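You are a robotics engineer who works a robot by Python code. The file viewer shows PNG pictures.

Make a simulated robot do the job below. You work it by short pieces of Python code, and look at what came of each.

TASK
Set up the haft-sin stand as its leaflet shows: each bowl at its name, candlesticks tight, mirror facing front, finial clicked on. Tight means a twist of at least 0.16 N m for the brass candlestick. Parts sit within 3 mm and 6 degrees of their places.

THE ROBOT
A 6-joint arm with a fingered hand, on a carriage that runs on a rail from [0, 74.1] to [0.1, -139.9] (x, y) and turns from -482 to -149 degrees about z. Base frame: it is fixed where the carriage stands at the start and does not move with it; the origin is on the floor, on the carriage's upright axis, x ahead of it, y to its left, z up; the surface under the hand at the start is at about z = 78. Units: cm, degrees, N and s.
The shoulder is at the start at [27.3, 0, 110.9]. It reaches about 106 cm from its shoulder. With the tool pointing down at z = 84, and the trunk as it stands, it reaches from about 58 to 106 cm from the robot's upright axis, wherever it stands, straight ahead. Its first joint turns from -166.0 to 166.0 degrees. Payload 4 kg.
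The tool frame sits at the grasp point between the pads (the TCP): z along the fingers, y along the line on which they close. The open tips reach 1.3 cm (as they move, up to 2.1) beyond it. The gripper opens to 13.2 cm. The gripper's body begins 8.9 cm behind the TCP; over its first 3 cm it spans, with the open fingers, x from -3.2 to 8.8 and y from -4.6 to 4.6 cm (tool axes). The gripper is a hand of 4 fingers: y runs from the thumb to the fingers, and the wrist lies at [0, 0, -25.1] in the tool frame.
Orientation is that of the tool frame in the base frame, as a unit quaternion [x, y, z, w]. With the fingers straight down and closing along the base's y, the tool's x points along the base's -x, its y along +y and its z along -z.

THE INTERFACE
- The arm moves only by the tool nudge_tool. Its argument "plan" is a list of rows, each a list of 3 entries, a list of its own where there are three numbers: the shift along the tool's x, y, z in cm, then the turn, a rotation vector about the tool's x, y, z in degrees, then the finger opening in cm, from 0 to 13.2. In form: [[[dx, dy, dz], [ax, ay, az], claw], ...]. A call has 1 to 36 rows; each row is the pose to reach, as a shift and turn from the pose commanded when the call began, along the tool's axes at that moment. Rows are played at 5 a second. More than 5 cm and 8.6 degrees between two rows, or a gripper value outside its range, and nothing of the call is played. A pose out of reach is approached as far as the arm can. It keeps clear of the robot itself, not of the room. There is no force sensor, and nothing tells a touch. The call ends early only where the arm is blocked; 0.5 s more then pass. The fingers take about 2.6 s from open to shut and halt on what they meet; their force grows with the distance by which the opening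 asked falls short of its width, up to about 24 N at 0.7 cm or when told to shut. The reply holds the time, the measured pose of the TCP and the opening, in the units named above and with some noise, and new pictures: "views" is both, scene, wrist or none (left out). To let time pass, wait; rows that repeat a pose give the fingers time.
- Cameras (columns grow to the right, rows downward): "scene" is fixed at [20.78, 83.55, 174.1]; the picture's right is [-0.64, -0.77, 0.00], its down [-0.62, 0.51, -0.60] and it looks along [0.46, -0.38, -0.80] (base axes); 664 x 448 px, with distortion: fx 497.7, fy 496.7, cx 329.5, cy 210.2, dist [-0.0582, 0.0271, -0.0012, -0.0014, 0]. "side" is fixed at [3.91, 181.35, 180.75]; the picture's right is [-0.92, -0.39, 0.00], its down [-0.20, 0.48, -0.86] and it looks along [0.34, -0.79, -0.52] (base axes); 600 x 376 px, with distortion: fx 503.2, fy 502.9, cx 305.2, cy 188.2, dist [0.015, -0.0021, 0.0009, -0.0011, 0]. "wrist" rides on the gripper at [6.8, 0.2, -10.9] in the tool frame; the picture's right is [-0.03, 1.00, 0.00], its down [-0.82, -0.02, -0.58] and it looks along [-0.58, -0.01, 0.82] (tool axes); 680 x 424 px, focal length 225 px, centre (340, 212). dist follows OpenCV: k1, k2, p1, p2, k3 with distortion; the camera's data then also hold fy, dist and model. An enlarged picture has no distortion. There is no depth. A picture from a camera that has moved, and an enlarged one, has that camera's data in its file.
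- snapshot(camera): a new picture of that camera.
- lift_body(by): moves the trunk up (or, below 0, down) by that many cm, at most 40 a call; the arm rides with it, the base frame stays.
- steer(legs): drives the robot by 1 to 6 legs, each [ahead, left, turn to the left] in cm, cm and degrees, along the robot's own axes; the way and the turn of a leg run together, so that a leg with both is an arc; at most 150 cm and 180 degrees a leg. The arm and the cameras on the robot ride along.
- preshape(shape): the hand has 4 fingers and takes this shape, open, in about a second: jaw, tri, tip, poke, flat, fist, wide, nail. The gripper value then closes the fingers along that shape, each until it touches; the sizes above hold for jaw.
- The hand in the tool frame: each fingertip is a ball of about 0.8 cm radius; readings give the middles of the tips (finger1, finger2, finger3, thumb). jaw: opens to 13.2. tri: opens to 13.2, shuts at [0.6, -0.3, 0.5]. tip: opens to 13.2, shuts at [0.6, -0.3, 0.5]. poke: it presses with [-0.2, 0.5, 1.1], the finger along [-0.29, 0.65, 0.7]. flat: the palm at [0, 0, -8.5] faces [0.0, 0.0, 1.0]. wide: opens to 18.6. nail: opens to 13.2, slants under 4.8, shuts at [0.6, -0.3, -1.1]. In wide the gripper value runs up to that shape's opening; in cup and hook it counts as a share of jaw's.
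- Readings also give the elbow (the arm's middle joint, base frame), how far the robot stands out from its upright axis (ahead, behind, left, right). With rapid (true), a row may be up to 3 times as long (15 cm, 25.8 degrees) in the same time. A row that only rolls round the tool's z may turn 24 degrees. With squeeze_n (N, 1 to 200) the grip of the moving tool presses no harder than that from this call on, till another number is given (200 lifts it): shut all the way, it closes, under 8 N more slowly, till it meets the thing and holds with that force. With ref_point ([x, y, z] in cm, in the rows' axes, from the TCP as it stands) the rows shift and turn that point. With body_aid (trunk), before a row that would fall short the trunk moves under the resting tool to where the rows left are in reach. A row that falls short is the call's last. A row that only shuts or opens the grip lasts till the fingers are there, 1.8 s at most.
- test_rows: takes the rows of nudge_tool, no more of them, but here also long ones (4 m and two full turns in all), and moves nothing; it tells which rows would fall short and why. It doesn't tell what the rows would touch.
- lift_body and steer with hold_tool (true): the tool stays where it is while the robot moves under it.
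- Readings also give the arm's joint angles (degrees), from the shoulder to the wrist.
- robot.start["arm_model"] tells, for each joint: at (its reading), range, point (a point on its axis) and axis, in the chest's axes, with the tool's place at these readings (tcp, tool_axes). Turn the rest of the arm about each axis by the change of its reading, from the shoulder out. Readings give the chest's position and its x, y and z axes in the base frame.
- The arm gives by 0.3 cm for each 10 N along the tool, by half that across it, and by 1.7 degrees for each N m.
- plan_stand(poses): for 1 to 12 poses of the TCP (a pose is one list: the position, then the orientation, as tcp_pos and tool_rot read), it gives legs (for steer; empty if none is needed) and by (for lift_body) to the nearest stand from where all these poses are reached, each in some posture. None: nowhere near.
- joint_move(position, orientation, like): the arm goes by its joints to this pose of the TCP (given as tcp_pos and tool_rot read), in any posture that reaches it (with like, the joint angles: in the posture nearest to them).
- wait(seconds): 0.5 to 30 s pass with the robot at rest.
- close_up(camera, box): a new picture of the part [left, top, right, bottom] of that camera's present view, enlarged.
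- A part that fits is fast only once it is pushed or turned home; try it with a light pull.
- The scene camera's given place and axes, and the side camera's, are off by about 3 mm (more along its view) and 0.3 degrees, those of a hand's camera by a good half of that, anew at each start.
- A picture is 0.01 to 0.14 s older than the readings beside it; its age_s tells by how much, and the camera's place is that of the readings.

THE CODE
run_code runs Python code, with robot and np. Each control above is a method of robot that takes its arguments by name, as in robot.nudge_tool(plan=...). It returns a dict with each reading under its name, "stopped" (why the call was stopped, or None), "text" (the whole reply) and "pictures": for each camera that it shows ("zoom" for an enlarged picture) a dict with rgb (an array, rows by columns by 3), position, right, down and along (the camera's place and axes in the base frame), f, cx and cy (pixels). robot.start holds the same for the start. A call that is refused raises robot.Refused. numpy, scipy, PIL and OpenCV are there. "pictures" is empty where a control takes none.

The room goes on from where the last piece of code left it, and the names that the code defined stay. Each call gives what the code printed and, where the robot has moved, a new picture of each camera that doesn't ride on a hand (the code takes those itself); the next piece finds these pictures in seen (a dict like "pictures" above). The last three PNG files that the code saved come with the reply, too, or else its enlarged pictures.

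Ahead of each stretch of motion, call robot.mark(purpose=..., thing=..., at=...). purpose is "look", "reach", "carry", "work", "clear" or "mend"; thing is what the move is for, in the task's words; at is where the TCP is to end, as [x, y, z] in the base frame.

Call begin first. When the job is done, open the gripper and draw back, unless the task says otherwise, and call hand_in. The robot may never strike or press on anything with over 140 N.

Request:
begin()

```text
The code runs in /workdir/runs/start0.
clock: 0.0
tcp_pos: [61.51, 10.13, 108.01]
tool_rot: [0.0, 1.0, 0.0, 0.0]
finger_gap: 13.21
shape: jaw
fingertips: [[1.82, 7.41, 0.39], [-1.83, 7.38, 0.47], [-1.78, -7.44, 0.52], [1.73, -7.26, 0.45]]
joint angles: [-16.5, -0.3, 0.0, 128.8, 0.0, 51.5, -73.5]
elbow: [30.89, 1.15, 153.36]
trunk travel left (down, up): [-42.5, 20.3]
robot x, y, heading: [0.2, 0.13, -0.0]
stands out: [67.3, 30.0, 97.1, 163.0]
chest position: [27.36, -0.07, 110.88]
chest axes: [[1.0, 0.0, 0.0], [0.0, 1.0, 0.0], [0.0, 0.0, 1.0]]
at 0 s; pictures: scene, side
```

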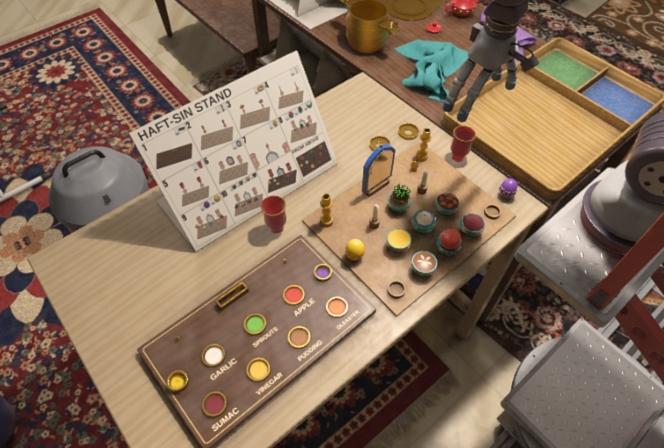

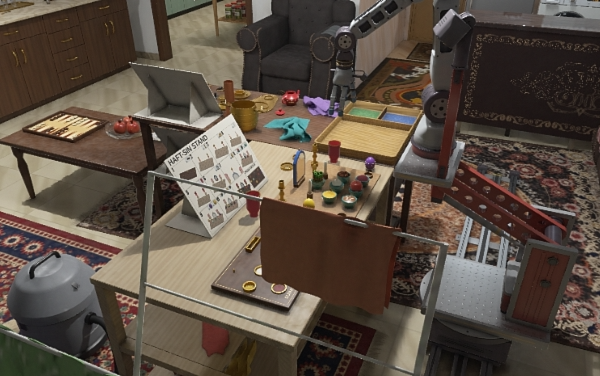

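```python
from PIL import Image
import cv2
print(robot.start.keys())
print(robot.start['text'])
print(robot.start['arm_model'])
def save(p,name): Image.fromarray(np.asarray(p['rgb']).astype(np.uint8)).save(name)
r=robot.close_up(camera='scene',box=[120,45,345,255]); save(r['pictures']['zoom'],'a.png'); print(r['text'], r['pictures']['zoom']['rgb'].shape)
r=robot.close_up(camera='scene',box=[295,110,530,320]); save(r['pictures']['zoom'],'b.png')
r=robot.close_up(camera='scene',box=[130,225,385,448]); save(r['pictures']['zoom'],'c.png')
print({k:v for k,v in r['pictures']['zoom'].items() if k!='rgb'})
```

```text
dict_keys(['stopped', 'text', 'clock', 'tcp_pos', 'tool_rot', 'finger_gap', 'shape', 'fingertips', 'joint angles', 'elbow', 'trunk travel left (down, up)', 'robot x, y, heading', 'stands out', 'chest position', 'chest axes', 'pictures', 'arm_model'])
clock: 0.0
tcp_pos: [61.51, 10.13, 108.01]
tool_rot: [0.0, 1.0, 0.0, 0.0]
finger_gap: 13.21
shape: jaw
fingertips: [[1.82, 7.41, 0.39], [-1.83, 7.38, 0.47], [-1.78, -7.44, 0.52], [1.73, -7.26, 0.45]]
joint angles: [-16.5, -0.3, 0.0, 128.8, 0.0, 51.5, -73.5]
elbow: [30.89, 1.15, 153.36]
trunk travel left (down, up): [-42.5, 20.3]
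robot x, y, heading: [0.2, 0.13, -0.0]
stands out: [67.3, 30.0, 97.1, 163.0]
chest position: [27.36, -0.07, 110.88]
chest axes: [[1.0, 0.0, 0.0], [0.0, 1.0, 0.0], [0.0, 0.0, 1.0]]
{'at': [-16.52, -0.27, 0.0, 128.78, 0.0, 51.48, -73.48], 'range': [[-164.0, 164.0], [-84.0, 118.0], [0.0, 0.0], [2.0, 147.0], [-164.0, 164.0], [-115.0, 115.0], [-172.0, 172.0]], 'point': [[0.0, 0.0, -16.25], [0.0, 0.0, 0.0], [-0.06, -0.02, 12.72], [3.65, 1.08, 42.42], [15.07, 4.47, 38.06], [34.25, 10.15, 22.14], [34.25, 10.15, 15.14]], 'axis': [[0.0, 0.0, -1.0], [-0.2843, 0.9587, 0.0], [0.0, 0.0, 0.0], [-0.2843, 0.9587, 0.0], [0.7501, 0.2224, -0.6228], [-0.2843, 0.9587, 0.0], [0.0, 0.0, -1.0]], 'slides': [False, False, False, False, False, False, False], 'tcp': [34.25, 10.15, -3.0], 'tool_axes': [[-1.0, 0.0, 0.0], [0.0, 1.0, 0.0], [0.0, 0.0, -1.0]]}
2.10 times; it has an f, cx and cy of its own (447, 664, 3)
{'position': array([ 20.78,  83.55, 174.1 ]), 'right': array([-0.6377, -0.7702,  0.    ]), 'down': array([-0.619 ,  0.5125, -0.5952]), 'along': array([ 0.4585, -0.3796, -0.8036]), 'f': 974.2, 'cx': 475.3, 'cy': -29.2, 'age_s': 0.021}
at 0 s; pictures: a.png, b.png, c.png
```

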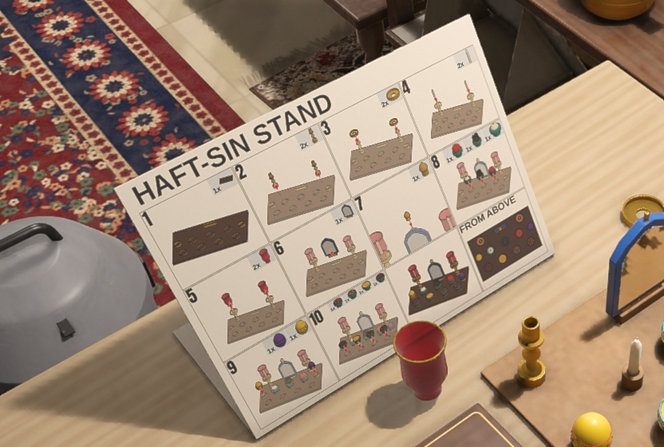

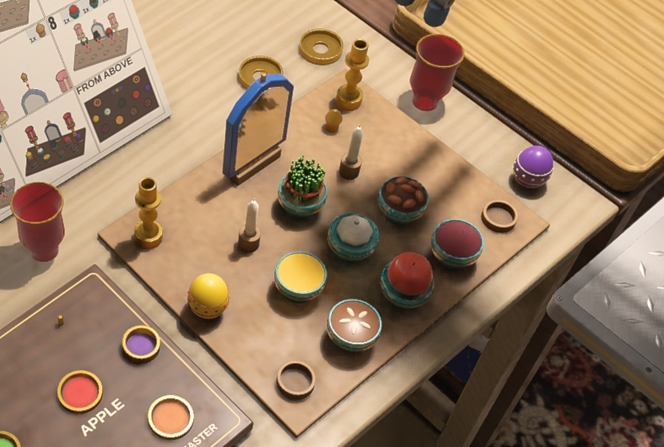

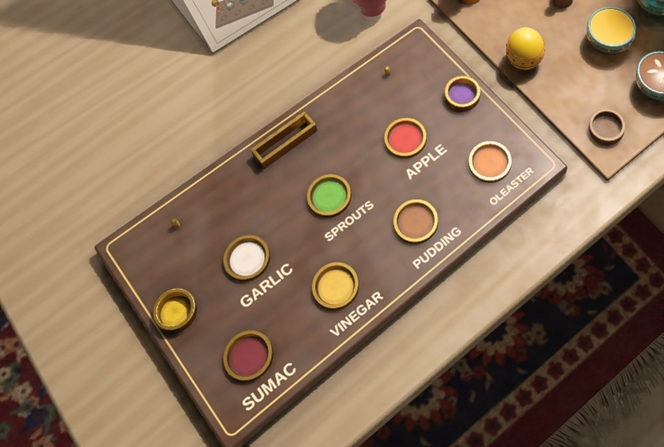

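```python
def zoom(cam,box,name=None):
    r=robot.close_up(camera=cam,box=box); p=r['pictures']['zoom']
    if name: save(p,name)
    return p
zoom('scene',[130,85,245,185],'a.png')
zoom('scene',[215,50,330,150],'b.png')
zoom('scene',[155,155,270,255],'c.png')
```

```text
at 0 s; pictures: a.png, b.png, c.png
```

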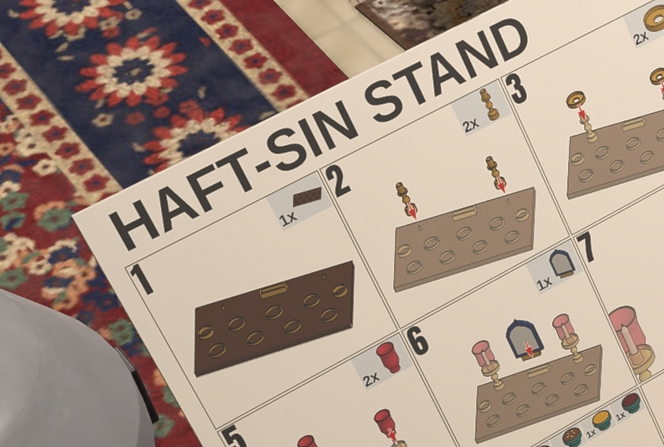

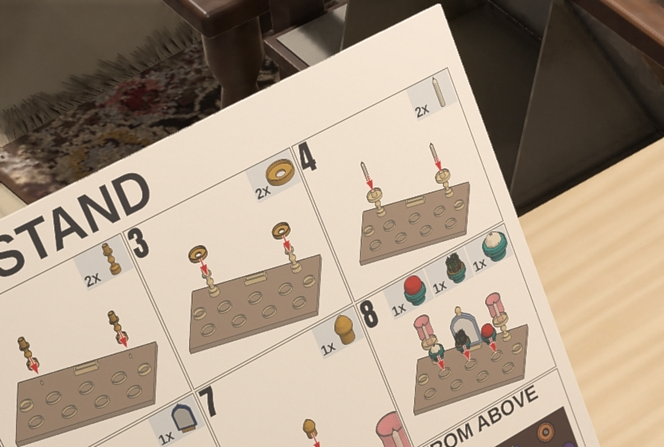

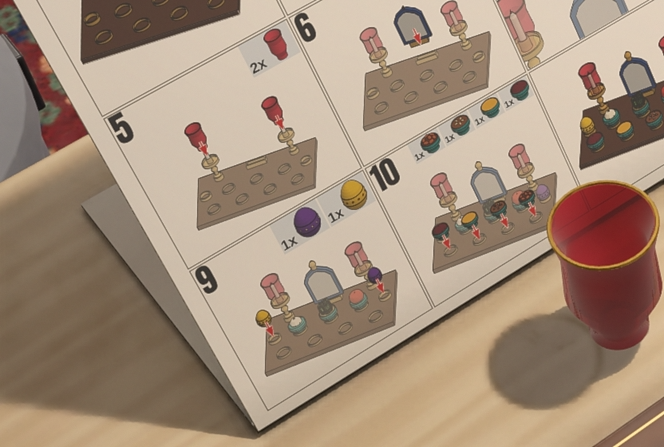

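```python
zoom('scene',[255,110,340,195],'a.png')
r=robot.snapshot(camera='wrist'); save(r['pictures']['wrist'],'b.png'); print({k:v for k,v in r['pictures']['wrist'].items() if k!='rgb'})
zoom('side',[240,120,400,230],'c.png')
```

```text
{'position': array([ 54.62,  10.36, 118.88]), 'right': array([0.0249, 0.9997, 0.0011]), 'down': array([ 0.816 , -0.0209,  0.5778]), 'along': array([ 0.5776, -0.0136, -0.8162]), 'f': 225.2, 'cx': 340.0, 'cy': 212.0, 'age_s': 0.014}
at 0 s; pictures: a.png, b.png, c.png
```

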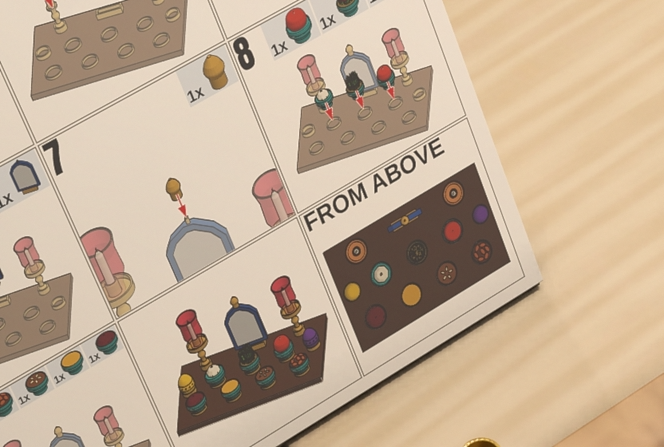

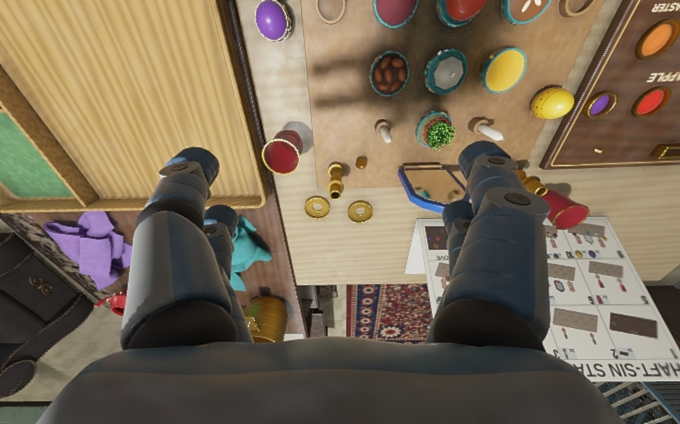

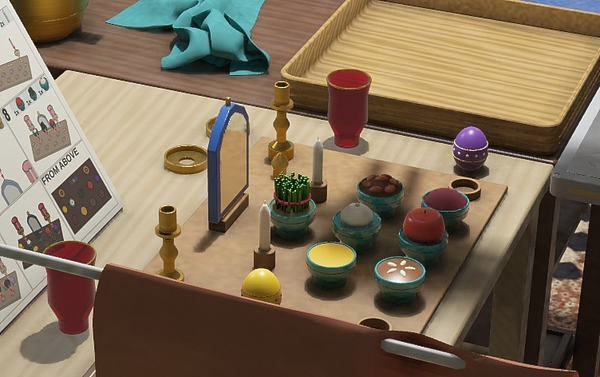

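```python
P={}
P['s1']=zoom('scene',[365,115,480,192],'a.png')
P['d1']=zoom('side',[280,130,380,193],'b.png')
P['w1']=zoom('wrist',[255,105,445,235],'c.png')
for k in P: print(k,P[k]['rgb'].shape,{a:b for a,b in P[k].items() if a!='rgb'})
```

```text
s1 (447, 664, 3) {'position': array([ 20.78,  83.55, 174.1 ]), 'right': array([-0.6377, -0.7702,  0.    ]), 'down': array([-0.619 ,  0.5125, -0.5952]), 'along': array([ 0.4585, -0.3796, -0.8036]), 'f': 2842.0, 'cx': -202.8, 'cy': 549.9, 'age_s': 0.021}
d1 (377, 600, 3) {'position': array([  3.91, 181.35, 180.75]), 'right': array([-0.919 , -0.3942,  0.    ]), 'down': array([-0.2041,  0.4758, -0.8555]), 'along': array([ 0.3373, -0.7862, -0.5178]), 'f': 3006.3, 'cx': 151.7, 'cy': 348.0, 'age_s': 0.025}
w1 (424, 680, 3) {'position': array([ 54.62,  10.36, 118.88]), 'right': array([0.0249, 0.9997, 0.0011]), 'down': array([ 0.816 , -0.0209,  0.5778]), 'along': array([ 0.5776, -0.0136, -0.8162]), 'f': 734.5, 'cx': 307.4, 'cy': 349.0, 'age_s': 0.014}
at 0 s; pictures: a.png, b.png, c.png
```

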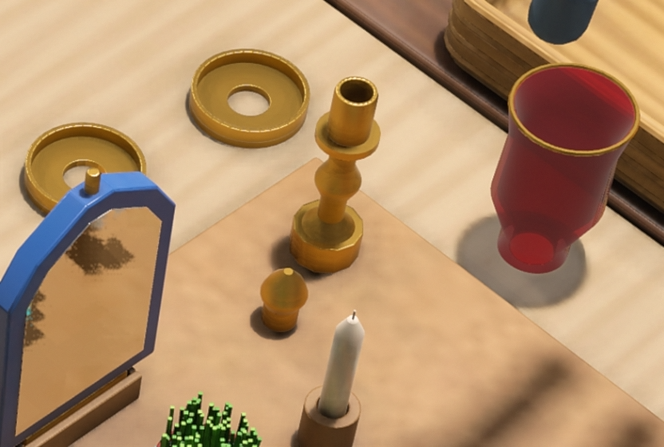

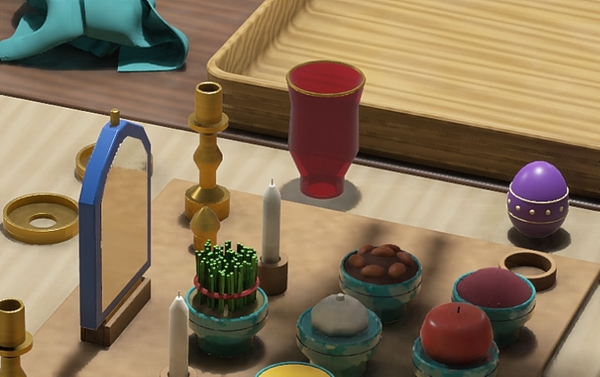

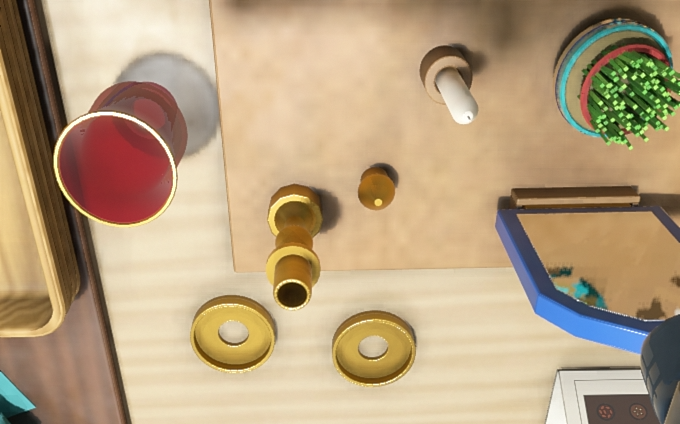

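```python
from scipy.spatial.transform import Rotation as Rot
from scipy.optimize import least_squares
np.set_printoptions(precision=2,suppress=True,linewidth=160)
def axes(p):
    M=np.array([p['right'],p['down'],p['along']],float)
    U,S,Vt=np.linalg.svd(M); return U@Vt
def ray(p,u,v):
    M=axes(p); d=M.T@np.array([(u-p['cx'])/p['f'],(v-p['cy'])/p['f'],1.0]); return np.array(p['position'],float),d/np.linalg.norm(d)
def onz(p,u,v,z):
    o,d=ray(p,u,v); return o+d*(z-o[2])/d[2]
def proj(p,X):
    X=np.asarray(X,float); c=(X-np.array(p['position']))@axes(p).T
    return np.stack([p['cx']+p['f']*c[...,0]/c[...,2],p['cy']+p['f']*c[...,1]/c[...,2]],-1)
def tri(obs):
    A=np.zeros((3,3));b=np.zeros(3);R=[]
    for p,u,v in obs:
        o,d=ray(p,u,v);Q=np.eye(3)-np.outer(d,d);A+=Q;b+=Q@o;R.append((o,Q))
    X=np.linalg.solve(A,b); return X,np.array([np.linalg.norm(Q@(X-o)) for o,Q in R])
s,d,w=P['s1'],P['d1'],P['w1']
for n,o in dict(stickA_top=[(s,356,91),(d,209,88),(w,292,294)],finial=[(s,288,271),(d,205,207),(w,378,202)],candleA=[(s,353,312),(d,272,180),(w,469,118)],
   shadeA=[(s,573,109),(d,325,78),(w,116,168)],ring1=[(s,250,101),(w,233,332)],ring2=[(s,84,176),(d,42,222),(w,373,347)],peg=[(s,93,171),(d,115,111)],matc=[(s,317,157),(d,173,179),(w,234,271)]).items():
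    print(n,*tri(o))
P['s2']=zoom('scene',[300,170,415,247],'a.png')
P['s3']=zoom('scene',[385,180,500,257],'b.png')
P['s4']=zoom('scene',[335,225,450,302],'c.png')
```

```text
stickA_top [73.07  9.33 88.92] [0.25 0.54 0.41]
finial [71.36 13.92 82.33] [0.27 0.55 0.39]
candleA [65.3  17.27 87.36] [0.26 0.5  0.38]
shadeA [67.25  1.69 87.46] [0.23 0.57 0.5 ]
ring1 [82.11  4.73 78.12] [0.14 0.14]
ring2 [83.59 14.21 78.6 ] [0.22 0.58 0.43]
peg [72.84 25.93 95.17] [0.28 0.28]
matc [77.25  5.41 79.1 ] [0.22 0.59 0.45]
at 0 s; pictures: a.png, b.png, c.png
```

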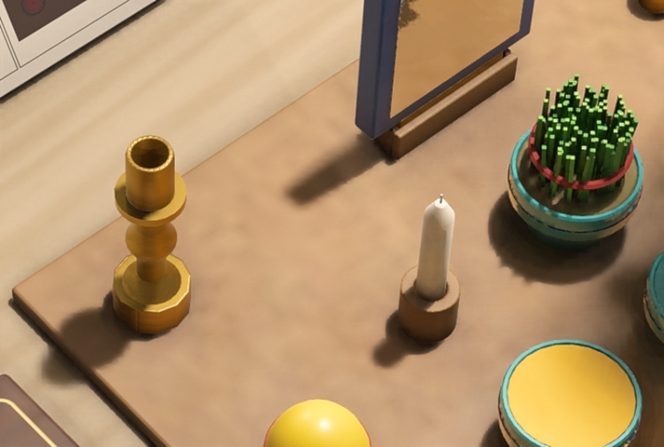

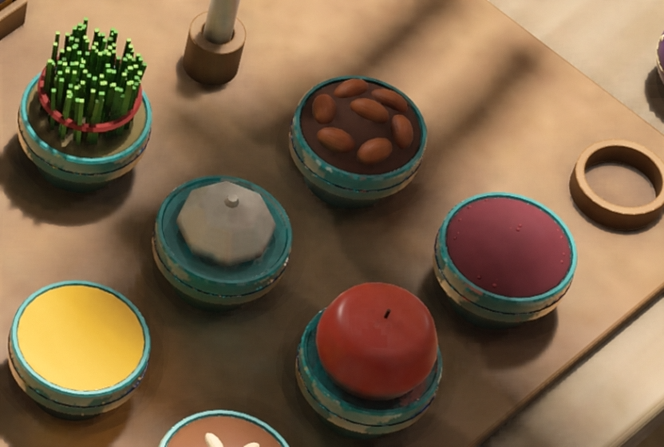

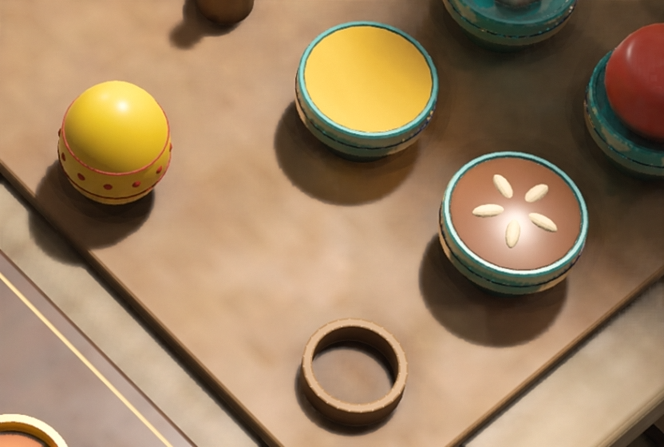

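```python
P['s5']=zoom('scene',[265,230,380,307],'a.png')
P['s6']=zoom('scene',[165,272,280,349],'b.png')
P['s7']=zoom('scene',[135,325,250,402],'c.png')
```

```text
at 0 s; pictures: a.png, b.png, c.png
```

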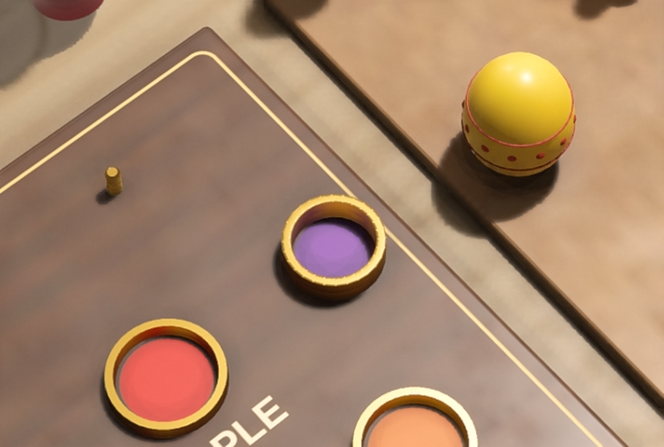

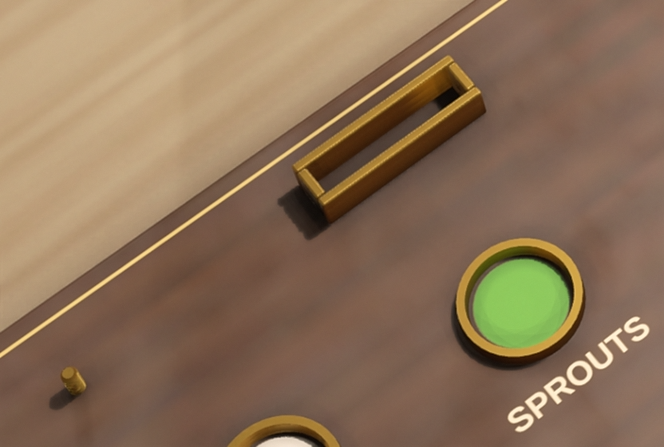

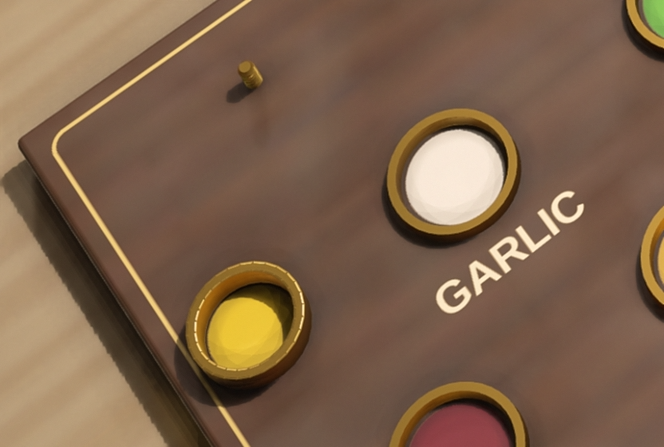

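```python
P['d2']=zoom('side',[205,230,325,310],'a.png')
P['w2']=zoom('wrist',[500,30,680,190],'b.png')
P['w3']=zoom('wrist',[350,0,590,150],'c.png')
```

```text
at 0 s; pictures: a.png, b.png, c.png
```

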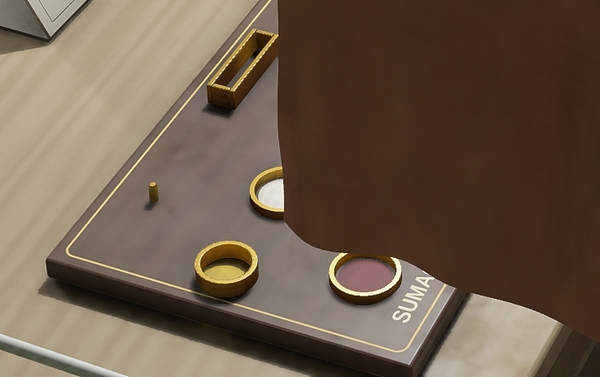

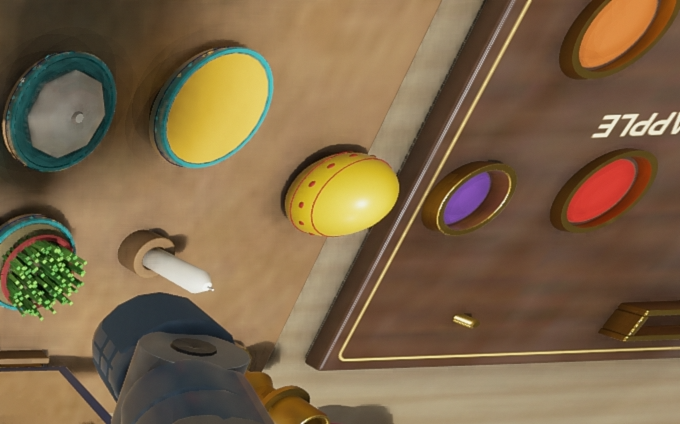

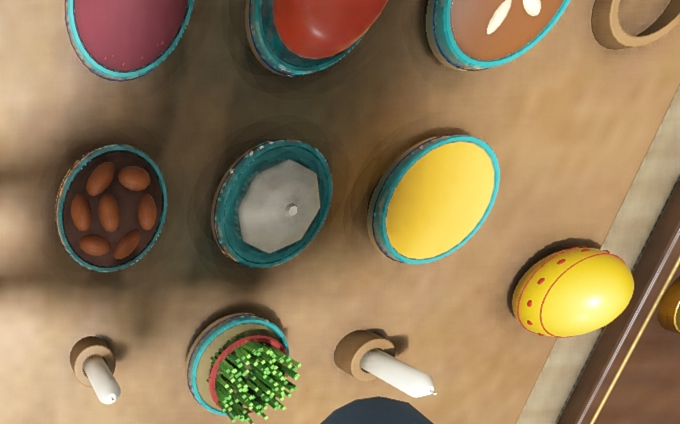

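```python
g=P
obs=dict(
 studR=[(g['s5'],112,172),(g['w2'],472,322)],
 purple_ring=[(g['s5'],334,240),(g['w2'],478,196)],
 apple_ring=[(g['s5'],166,374),(g['w2'],609,190)],
 boardRB=[(g['s5'],209,27),(g['w2'],318,369)],
 studL=[(g['s7'],245,66),(g['d2'],153,184)],
 studL2=[(g['s6'],69,372),(g['d2'],153,184)],
 yellow_ring=[(g['s7'],246,320),(g['d2'],226,260)],
 boardLB=[(g['s7'],20,143),(g['d2'],47,260)],
 slotLB=[(g['s6'],292,166),(g['d2'],206,85)],
 slotRB=[(g['s6'],450,55),(g['d2'],256,29)],
 candleB=[(g['s2'],442,196),(g['d1'],179,293),(g['w3'],436,393)],
 stickB=[(g['s2'],150,153),(g['d1'],10,305)],
 garlic=[(g['s3'],233,199),(g['d1'],341,296),(g['w3'],293,210)],
 apple=[(g['s3'],388,311),(g['d1'],459,305)],
 oleaster=[(g['s3'],360,125),(g['d1'],381,266),(g['w3'],113,208)],
 vinegar=[(g['s3'],80,339),(g['w3'],440,199)],
 sumac=[(g['s3'],507,244),(g['d1'],494,290)],
)
for n,o in obs.items(): print(n,*tri(o))
P['s0']=zoom('scene',[0,0,664,448],'a.png')
print(P['s0']['f'],P['s0']['cx'],P['s0']['cy'])
P['s8']=zoom('scene',[225,180,340,257],'b.png')
P['d3']=zoom('side',[215,165,315,228],'c.png')
```

```text
studR [69.86 55.61 80.82] [0.04 0.04]
purple_ring [62.19 51.02 80.88] [0.08 0.08]
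apple_ring [62.08 59.01 80.38] [0.01 0.01]
boardRB [73.5  48.31 79.57] [0.03 0.03]
studL [69.23 82.63 81.73] [0.34 0.34]
studL2 [69.23 82.61 81.71] [0.35 0.35]
yellow_ring [61.55 86.95 81.64] [0.38 0.38]
boardLB [72.57 90.03 80.23] [0.39 0.39]
slotLB [70.86 72.68 82.01] [0.38 0.38]
slotRB [70.8  65.87 82.12] [0.26 0.26]
candleB [65.28 33.25 87.31] [0.26 0.45 0.25]
stickB [72.75 41.75 89.5 ] [0.31 0.31]
garlic [57.49 25.24 84.65] [0.29 0.43 0.24]
apple [49.54 26.02 86.49] [0.27 0.27]
oleaster [57.46 17.33 82.75] [0.24 0.44 0.37]
vinegar [57.3  33.29 82.11] [0.1 0.1]
sumac [49.7  17.94 83.25] [0.22 0.22]
480.8 328.2 208.8
at 0 s; pictures: a.png, b.png, c.png
```

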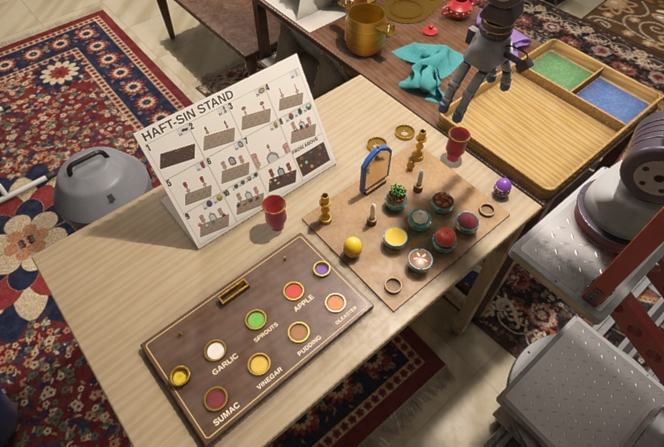

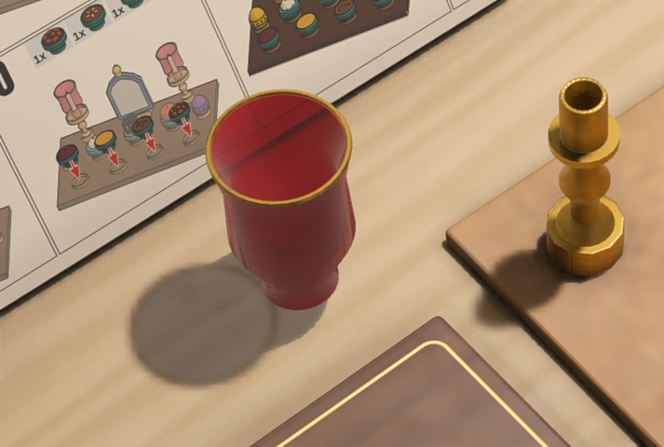

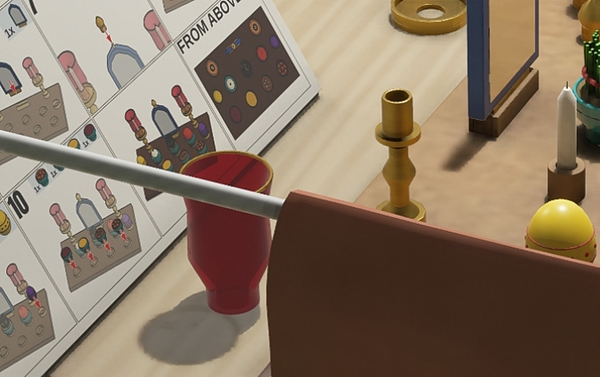

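```python
P['s9']=zoom('scene',[470,130,664,448],'a.png')
P['d4']=zoom('side',[340,90,600,376],'b.png')
P['s10']=zoom('scene',[400,0,580,125],'c.png')
```

```text
at 0 s; pictures: a.png, b.png, c.png
```

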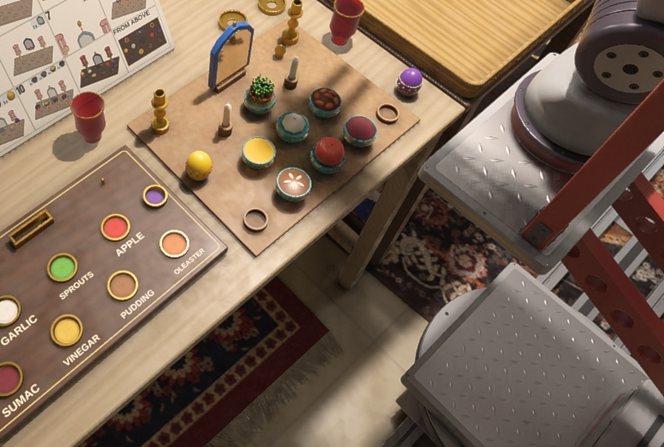

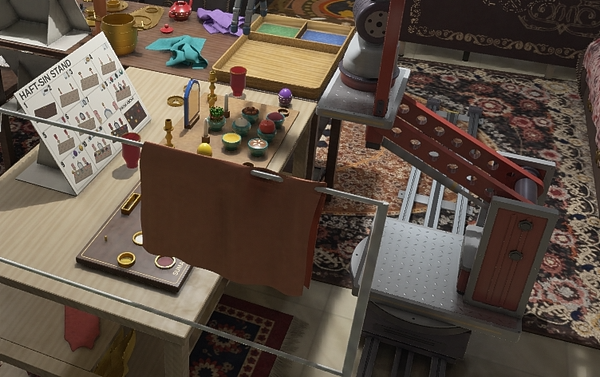

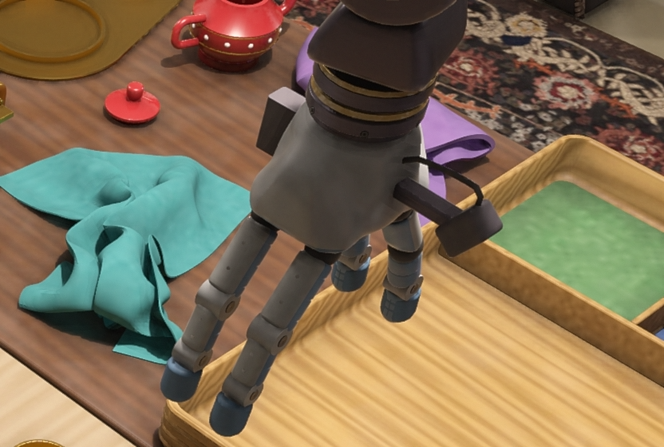

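```python
g=P
print('plate FL',*tri([(g['s9'],420,172),(g['d4'],317,107)]))
print('plate BL',*tri([(g['s9'],545,265),(g['d4'],393,121)]))
for uv in [(468,103),(300,258),(60,440)]: print('table',onz(g['s9'],*uv,78))
print('plate FR',onz(g['s9'],553,55,84), 'tray',onz(g['s9'],485,88,82))
print('shadeB',*tri([(g['s8'],279,146),(g['d3'],226,170)]))
s0=g['s0']
for uv in [(198,248),(337,168)]: print('leaflet foot',onz(s0,*uv,78))
print('leaflet top L',*tri([(s0,135,133),(g['d4'],-4,100)]),'top R',*tri([(s0,297,55),(g['d4'],102,32)]))
def quat(psi,tilt=None):
    R=Rot.from_euler('z',psi,degrees=True)*Rot.from_quat([0,1,0,0]); return R.as_quat()
poses=[[73,9.3,80.5],[82,4.7,79],[69.3,82.6,107],[61.5,87,84],[49.5,33,82],[49.5,18,82],[54,55,83],[49,1,81]]
r=robot.plan_stand(poses=[list(map(float,p))+[0,1,0,0] for p in poses]); print(r['text'])
for i in range(3):
    r=robot.snapshot(camera='wrist'); print(r['text'], r['pictures']['wrist']['position'])
```

```text
plate FL [36.44 24.19 92.67] [0.24 0.24]
plate BL [16.9  22.4  91.86] [0.33 0.33]
table [42.51 -4.77 78.  ]
table [41.04 39.92 78.  ]
table [43.32 82.44 78.  ]
plate FR [ 37.97 -19.79  84.  ] tray [41.69 -6.13 82.  ]
shadeB [79.19 51.42 88.11] [0.44 0.44]
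leaflet foot [86.27 68.98 78.  ]
leaflet foot [84.5  27.76 78.  ]
leaflet top L [106.95  67.82 100.52] [1.29 1.29] top R [100.42  27.53 104.82] [0.53 0.53]
legs: [[-0.02, 37.56, 0.0]]
by: 10.0
taken [ 54.62  10.36 118.88]
taken [ 54.62  10.36 118.88]
taken [ 54.62  10.36 118.88]
at 0 s; pictures: scene, side
```

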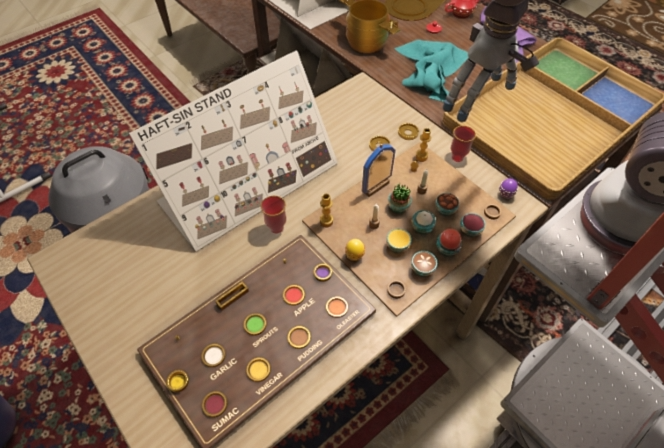

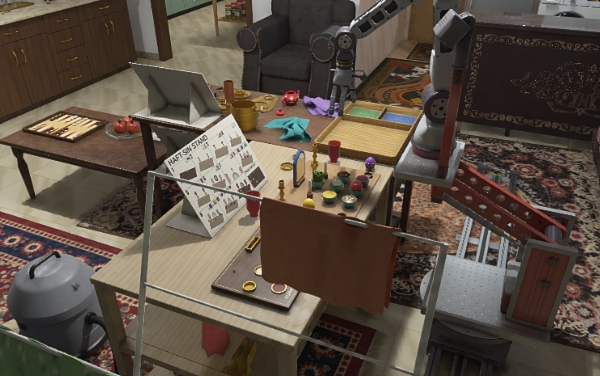

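```python
import time
SZ={'scene':(664,448),'side':(600,376),'wrist':(680,424)}
def mosaic(cam,box,k=6):
    W,H=SZ[cam]; tw,th=W/k,H/k
    nx=max(1,int(np.ceil((box[2]-box[0]-6)/(tw-6)))); ny=max(1,int(np.ceil((box[3]-box[1]-6)/(th-6))))
    xs=np.linspace(box[0],max(box[0],box[2]-tw),nx); ys=np.linspace(box[1],max(box[1],box[3]-th),ny)
    T=[]
    for y in ys:
        for x in xs:
            x0=float(min(max(x,0),W-tw)); y0=float(min(max(y,0),H-th))
            T.append(robot.close_up(camera=cam,box=[x0,y0,x0+tw,y0+th])['pictures']['zoom'])
    f=np.median([t['f'] for t in T])
    lo=np.min([[-t['cx']*f/t['f'],-t['cy']*f/t['f']] for t in T],0); hi=np.max([[(t['rgb'].shape[1]-t['cx'])*f/t['f'],(t['rgb'].shape[0]-t['cy'])*f/t['f']] for t in T],0)
    cx,cy=-lo; w,h=np.ceil(hi-lo).astype(int)
    acc=np.zeros((h,w,3),np.float32); wt=np.zeros((h,w),np.float32)
    for t in T:
        s=f/t['f']; 
        # pixel centres at +0.5
        M=np.array([[s,0,cx-s*t['cx']+0.5*(s-1)],[0,s,cy-s*t['cy']+0.5*(s-1)]])
        hh,ww=t['rgb'].shape[:2]
        m=np.minimum.outer(np.minimum(np.arange(hh),np.arange(hh)[::-1]),np.minimum(np.arange(ww),np.arange(ww)[::-1])).astype(np.float32); m=np.minimum(m,20)
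        a=cv2.warpAffine(t['rgb'].astype(np.float32),M,(w,h),flags=cv2.INTER_CUBIC); mm=cv2.warpAffine(m,M,(w,h))
        acc+=a*mm[...,None]; wt+=mm
    out={k_:v for k_,v in T[0].items() if k_!='rgb'}; out.update(f=float(f),cx=float(cx),cy=float(cy),rgb=np.clip(acc/np.maximum(wt,1e-6)[...,None],0,255).astype(np.uint8),cam=cam)
    out['poss']=np.array([t['position'] for t in T])
    return out
t0=time.time()
S0=mosaic('scene',[130,100,535,448],6)
D0=mosaic('side',[200,125,400,315],6)
W0=mosaic('wrist',[230,0,680,290],5)
print(time.time()-t0,S0['rgb'].shape,D0['rgb'].shape,W0['rgb'].shape)
save(S0,'a.png');save(D0,'b.png');save(W0,'c.png')
```

```text
56.650479316711426 (2091, 2446, 3) (1141, 1200, 3) (1450, 2250, 3)
at 0 s; pictures: b.png
```

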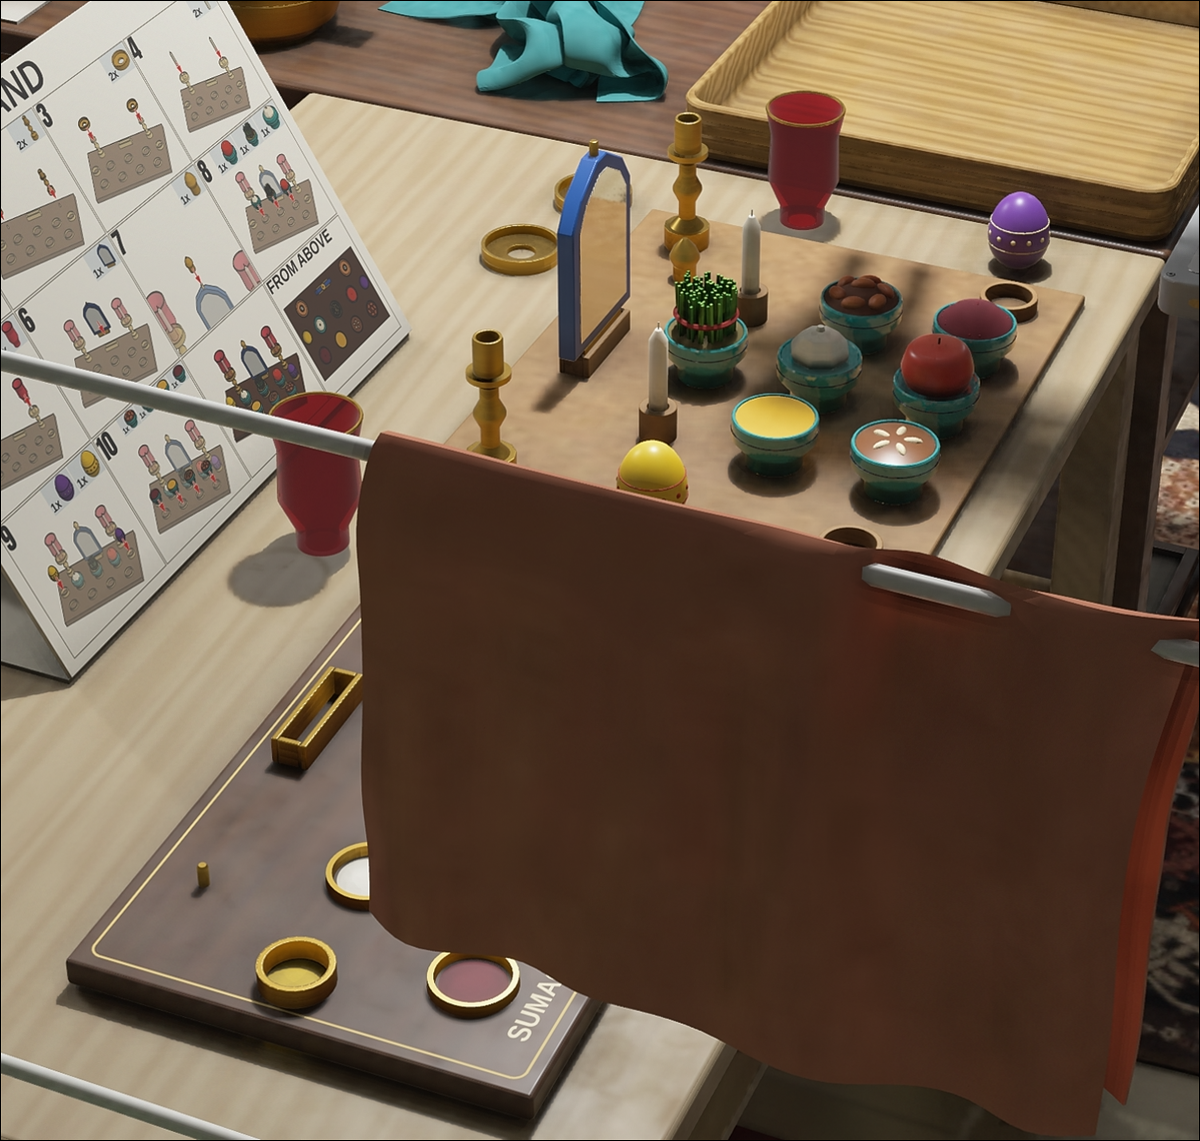

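```python
from scipy.ndimage import map_coordinates, gaussian_filter
def circ(c,r,n=90,a0=0,a1=360):
    a=np.radians(np.linspace(a0,a1,n)); return np.array(c,float)+r*np.stack([np.cos(a),np.sin(a),0*a],1)
def crop(p,c,half,size=440,curves=(),pts=(),grid=True,gain=1.0):
    """c: pixel (u,v) or 3D point; half in px of p"""
    uv=proj(p,c) if len(c)==3 else np.array(c,float)
    hx,hy=(half,half) if np.isscalar(half) else half
    s=size/(2*max(hx,hy)); u0,v0=round(uv[0]-hx),round(uv[1]-hy)
    M=np.array([[s,0,-s*u0],[0,s,-s*v0]]); w,h=int(2*hx*s),int(2*hy*s)
    im=cv2.warpAffine(np.ascontiguousarray(p['rgb']).astype(np.uint8),M,(w,h),flags=cv2.INTER_CUBIC)
    if gain!=1: im=(255*(im/255.)**(1/gain)).astype(np.uint8)
    cols=[(0,255,0),(0,255,255),(255,0,255),(255,255,255),(255,0,0),(0,128,255)]
    for i,C in enumerate(curves):
        q=(proj(p,C)-[u0,v0])*s if np.shape(C)[1]==3 else (np.array(C)-[u0,v0])*s
        for a in q: cv2.circle(im,(int(a[0]*16),int(a[1]*16)),10,cols[i%6],-1,cv2.LINE_AA,4)
    for X in pts:
        a=((proj(p,X) if len(X)==3 else np.array(X))-[u0,v0])*s; cv2.drawMarker(im,(int(round(a[0])),int(round(a[1]))),(255,0,0),cv2.MARKER_CROSS,9,1)
    if grid:
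        st=[t for t in (5,10,20,50,100,200,500) if t*s>=55][0]
        for u in range(int(np.ceil(u0/st))*st,int(u0+2*hx),st):
            x=int((u-u0)*s); cv2.line(im,(x,0),(x,6),(255,255,255),1); cv2.putText(im,str(u),(x-12,17),0,0.36,(255,255,255),1,cv2.LINE_AA)
        for v in range(int(np.ceil(v0/st))*st,int(v0+2*hy),st):
            y=int((v-v0)*s); cv2.line(im,(0,y),(6,y),(255,255,255),1); cv2.putText(im,str(v),(8,y+4),0,0.36,(255,255,255),1,cv2.LINE_AA)
    return im
def show(ims,name='a.png',cols=None):
    cols=cols or len(ims); rows=[]
    for i in range(0,len(ims),cols):
        r=ims[i:i+cols]; h=max(a.shape[0] for a in r); rows.append(np.hstack([np.pad(a,((0,h-a.shape[0]),(0,3),(0,0))) for a in r]))
    w=max(a.shape[1] for a in rows); Image.fromarray(np.vstack([np.pad(a,((0,3),(0,w-a.shape[1]),(0,0))) for a in rows])).save(name)
show([crop(D0,(688,185),(45,85),600),crop(S0,[72.75,41.75,83.6],(60,115),600),crop(W0,[73,9.2,84],(60,115),600)],'a.png')
print(proj(S0,[72.75,41.75,83.6]))
```

```text
[1176.81  663.87]
at 0 s; pictures: a.png
```

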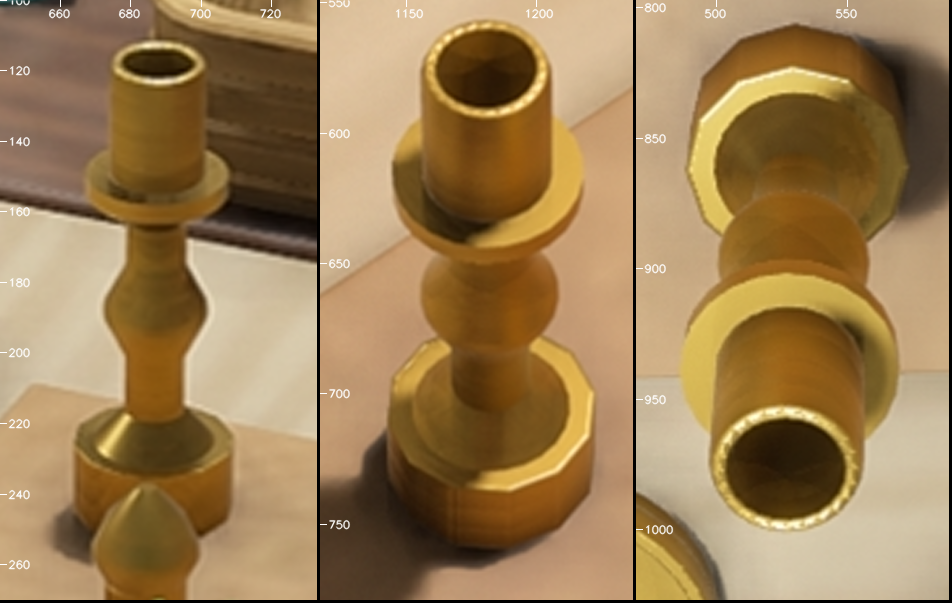

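```python
robot.mark(purpose='reach',thing='first brass candlestick',at=[73.0,9.2,80.2])
r=robot.steer(legs=[[7.4,14.8,53]],hold_tool=True)
print(r['text'])
w=robot.snapshot(camera='wrist')['pictures']['wrist']; print({k:v for k,v in w.items() if k!='rgb'})
```

```text
clock: 8.1
tcp_pos: [61.53, 10.3, 108.03]
tool_rot: [-0.005, 1.0, 0.002, -0.001]
finger_gap: 13.21
shape: jaw
fingertips: [[1.82, 7.41, 0.39], [-1.83, 7.38, 0.47], [-1.78, -7.44, 0.52], [1.73, -7.26, 0.45]]
joint angles: [84.6, 20.7, 0.0, 100.5, 0.2, 58.9, -121.8]
elbow: [32.18, 27.59, 149.28]
trunk travel left (down, up): [-42.5, 20.3]
robot x, y, heading: [-0.09, 15.81, 53.3]
stands out: [73.1, 151.2, 59.0, 117.1]
chest position: [16.31, 37.61, 110.87]
chest axes: [[0.5961, 0.8029, 0.0], [-0.8029, 0.5961, 0.0], [0.0, 0.0, 1.0]]
{'position': array([ 54.52,  10.34, 118.92]), 'right': array([0.02, 1.  , 0.  ]), 'down': array([ 0.82, -0.01,  0.58]), 'along': array([ 0.58, -0.01, -0.82]), 'f': 225.2, 'cx': 340.0, 'cy': 212.0, 'age_s': 0.032}
at 8 s; pictures: scene, side
```

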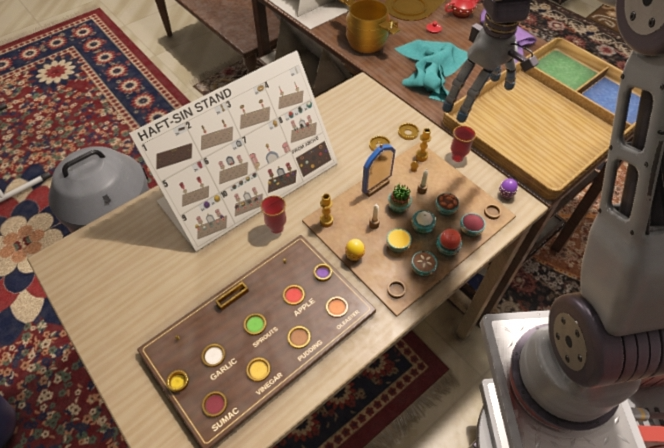

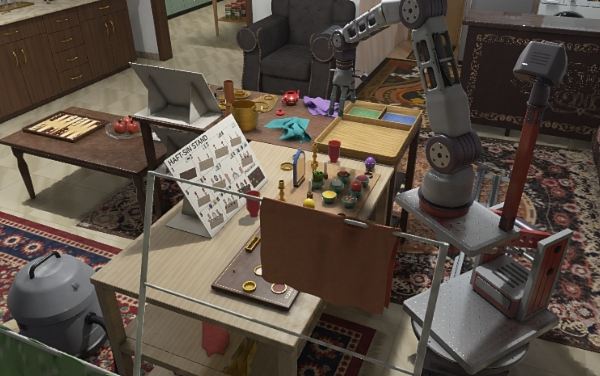

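```python
np.set_printoptions(precision=3,suppress=True,linewidth=170)
W1=mosaic('wrist',[230,0,680,290],5)
print(np.unique(W1['poss'],axis=0))
sift=cv2.SIFT_create(contrastThreshold=0.02)
def match(a,b,ratio=0.7):
    ka,da=sift.detectAndCompute(cv2.cvtColor(a,cv2.COLOR_RGB2GRAY),None); kb,db=sift.detectAndCompute(cv2.cvtColor(b,cv2.COLOR_RGB2GRAY),None)
    m=cv2.BFMatcher().knnMatch(da,db,k=2); m=[x for x,y in m if x.distance<ratio*y.distance]
    return np.array([ka[x.queryIdx].pt for x in m]),np.array([kb[x.trainIdx].pt for x in m])
a,b=match(W0['rgb'],W1['rgb']); print(len(a))
X=np.array([onz(W0,*q,79.3) for q in a]); Y=np.array([onz(W1,*q,79.3) for q in b])
ok=(np.linalg.norm(X-Y,axis=1)<0.4)&(X[:,0]<76)&(X[:,1]>3)
print(ok.sum())
for y0,y1 in [(0,15),(15,25),(25,35),(35,50),(50,80)]:
    m=ok&(X[:,1]>y0)&(X[:,1]<y1); print(y0,m.sum(),np.median((Y-X)[m],0),np.std((Y-X)[m],0))
print(r['tool_rot'],r['tcp_pos'],axes(W1))
```

```text
[[ 54.52  10.34 118.92]]
1723
664
0 72 [-0.158 -0.174  0.   ] [0.051 0.041 0.   ]
15 80 [-0.167 -0.17   0.   ] [0.06  0.042 0.   ]
25 287 [-0.168 -0.191  0.   ] [0.018 0.033 0.   ]
35 84 [-0.164 -0.21   0.   ] [0.06  0.049 0.   ]
50 141 [-0.162 -0.241  0.   ] [0.048 0.043 0.   ]
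[-0.005, 1.0, 0.002, -0.001] [61.53, 10.3, 108.03] [[ 0.015  1.     0.004]
 [ 0.817 -0.014  0.576]
 [ 0.576 -0.006 -0.817]]
at 8 s; pictures: 098_zoom.png, 099_zoom.png, 100_zoom.png
```

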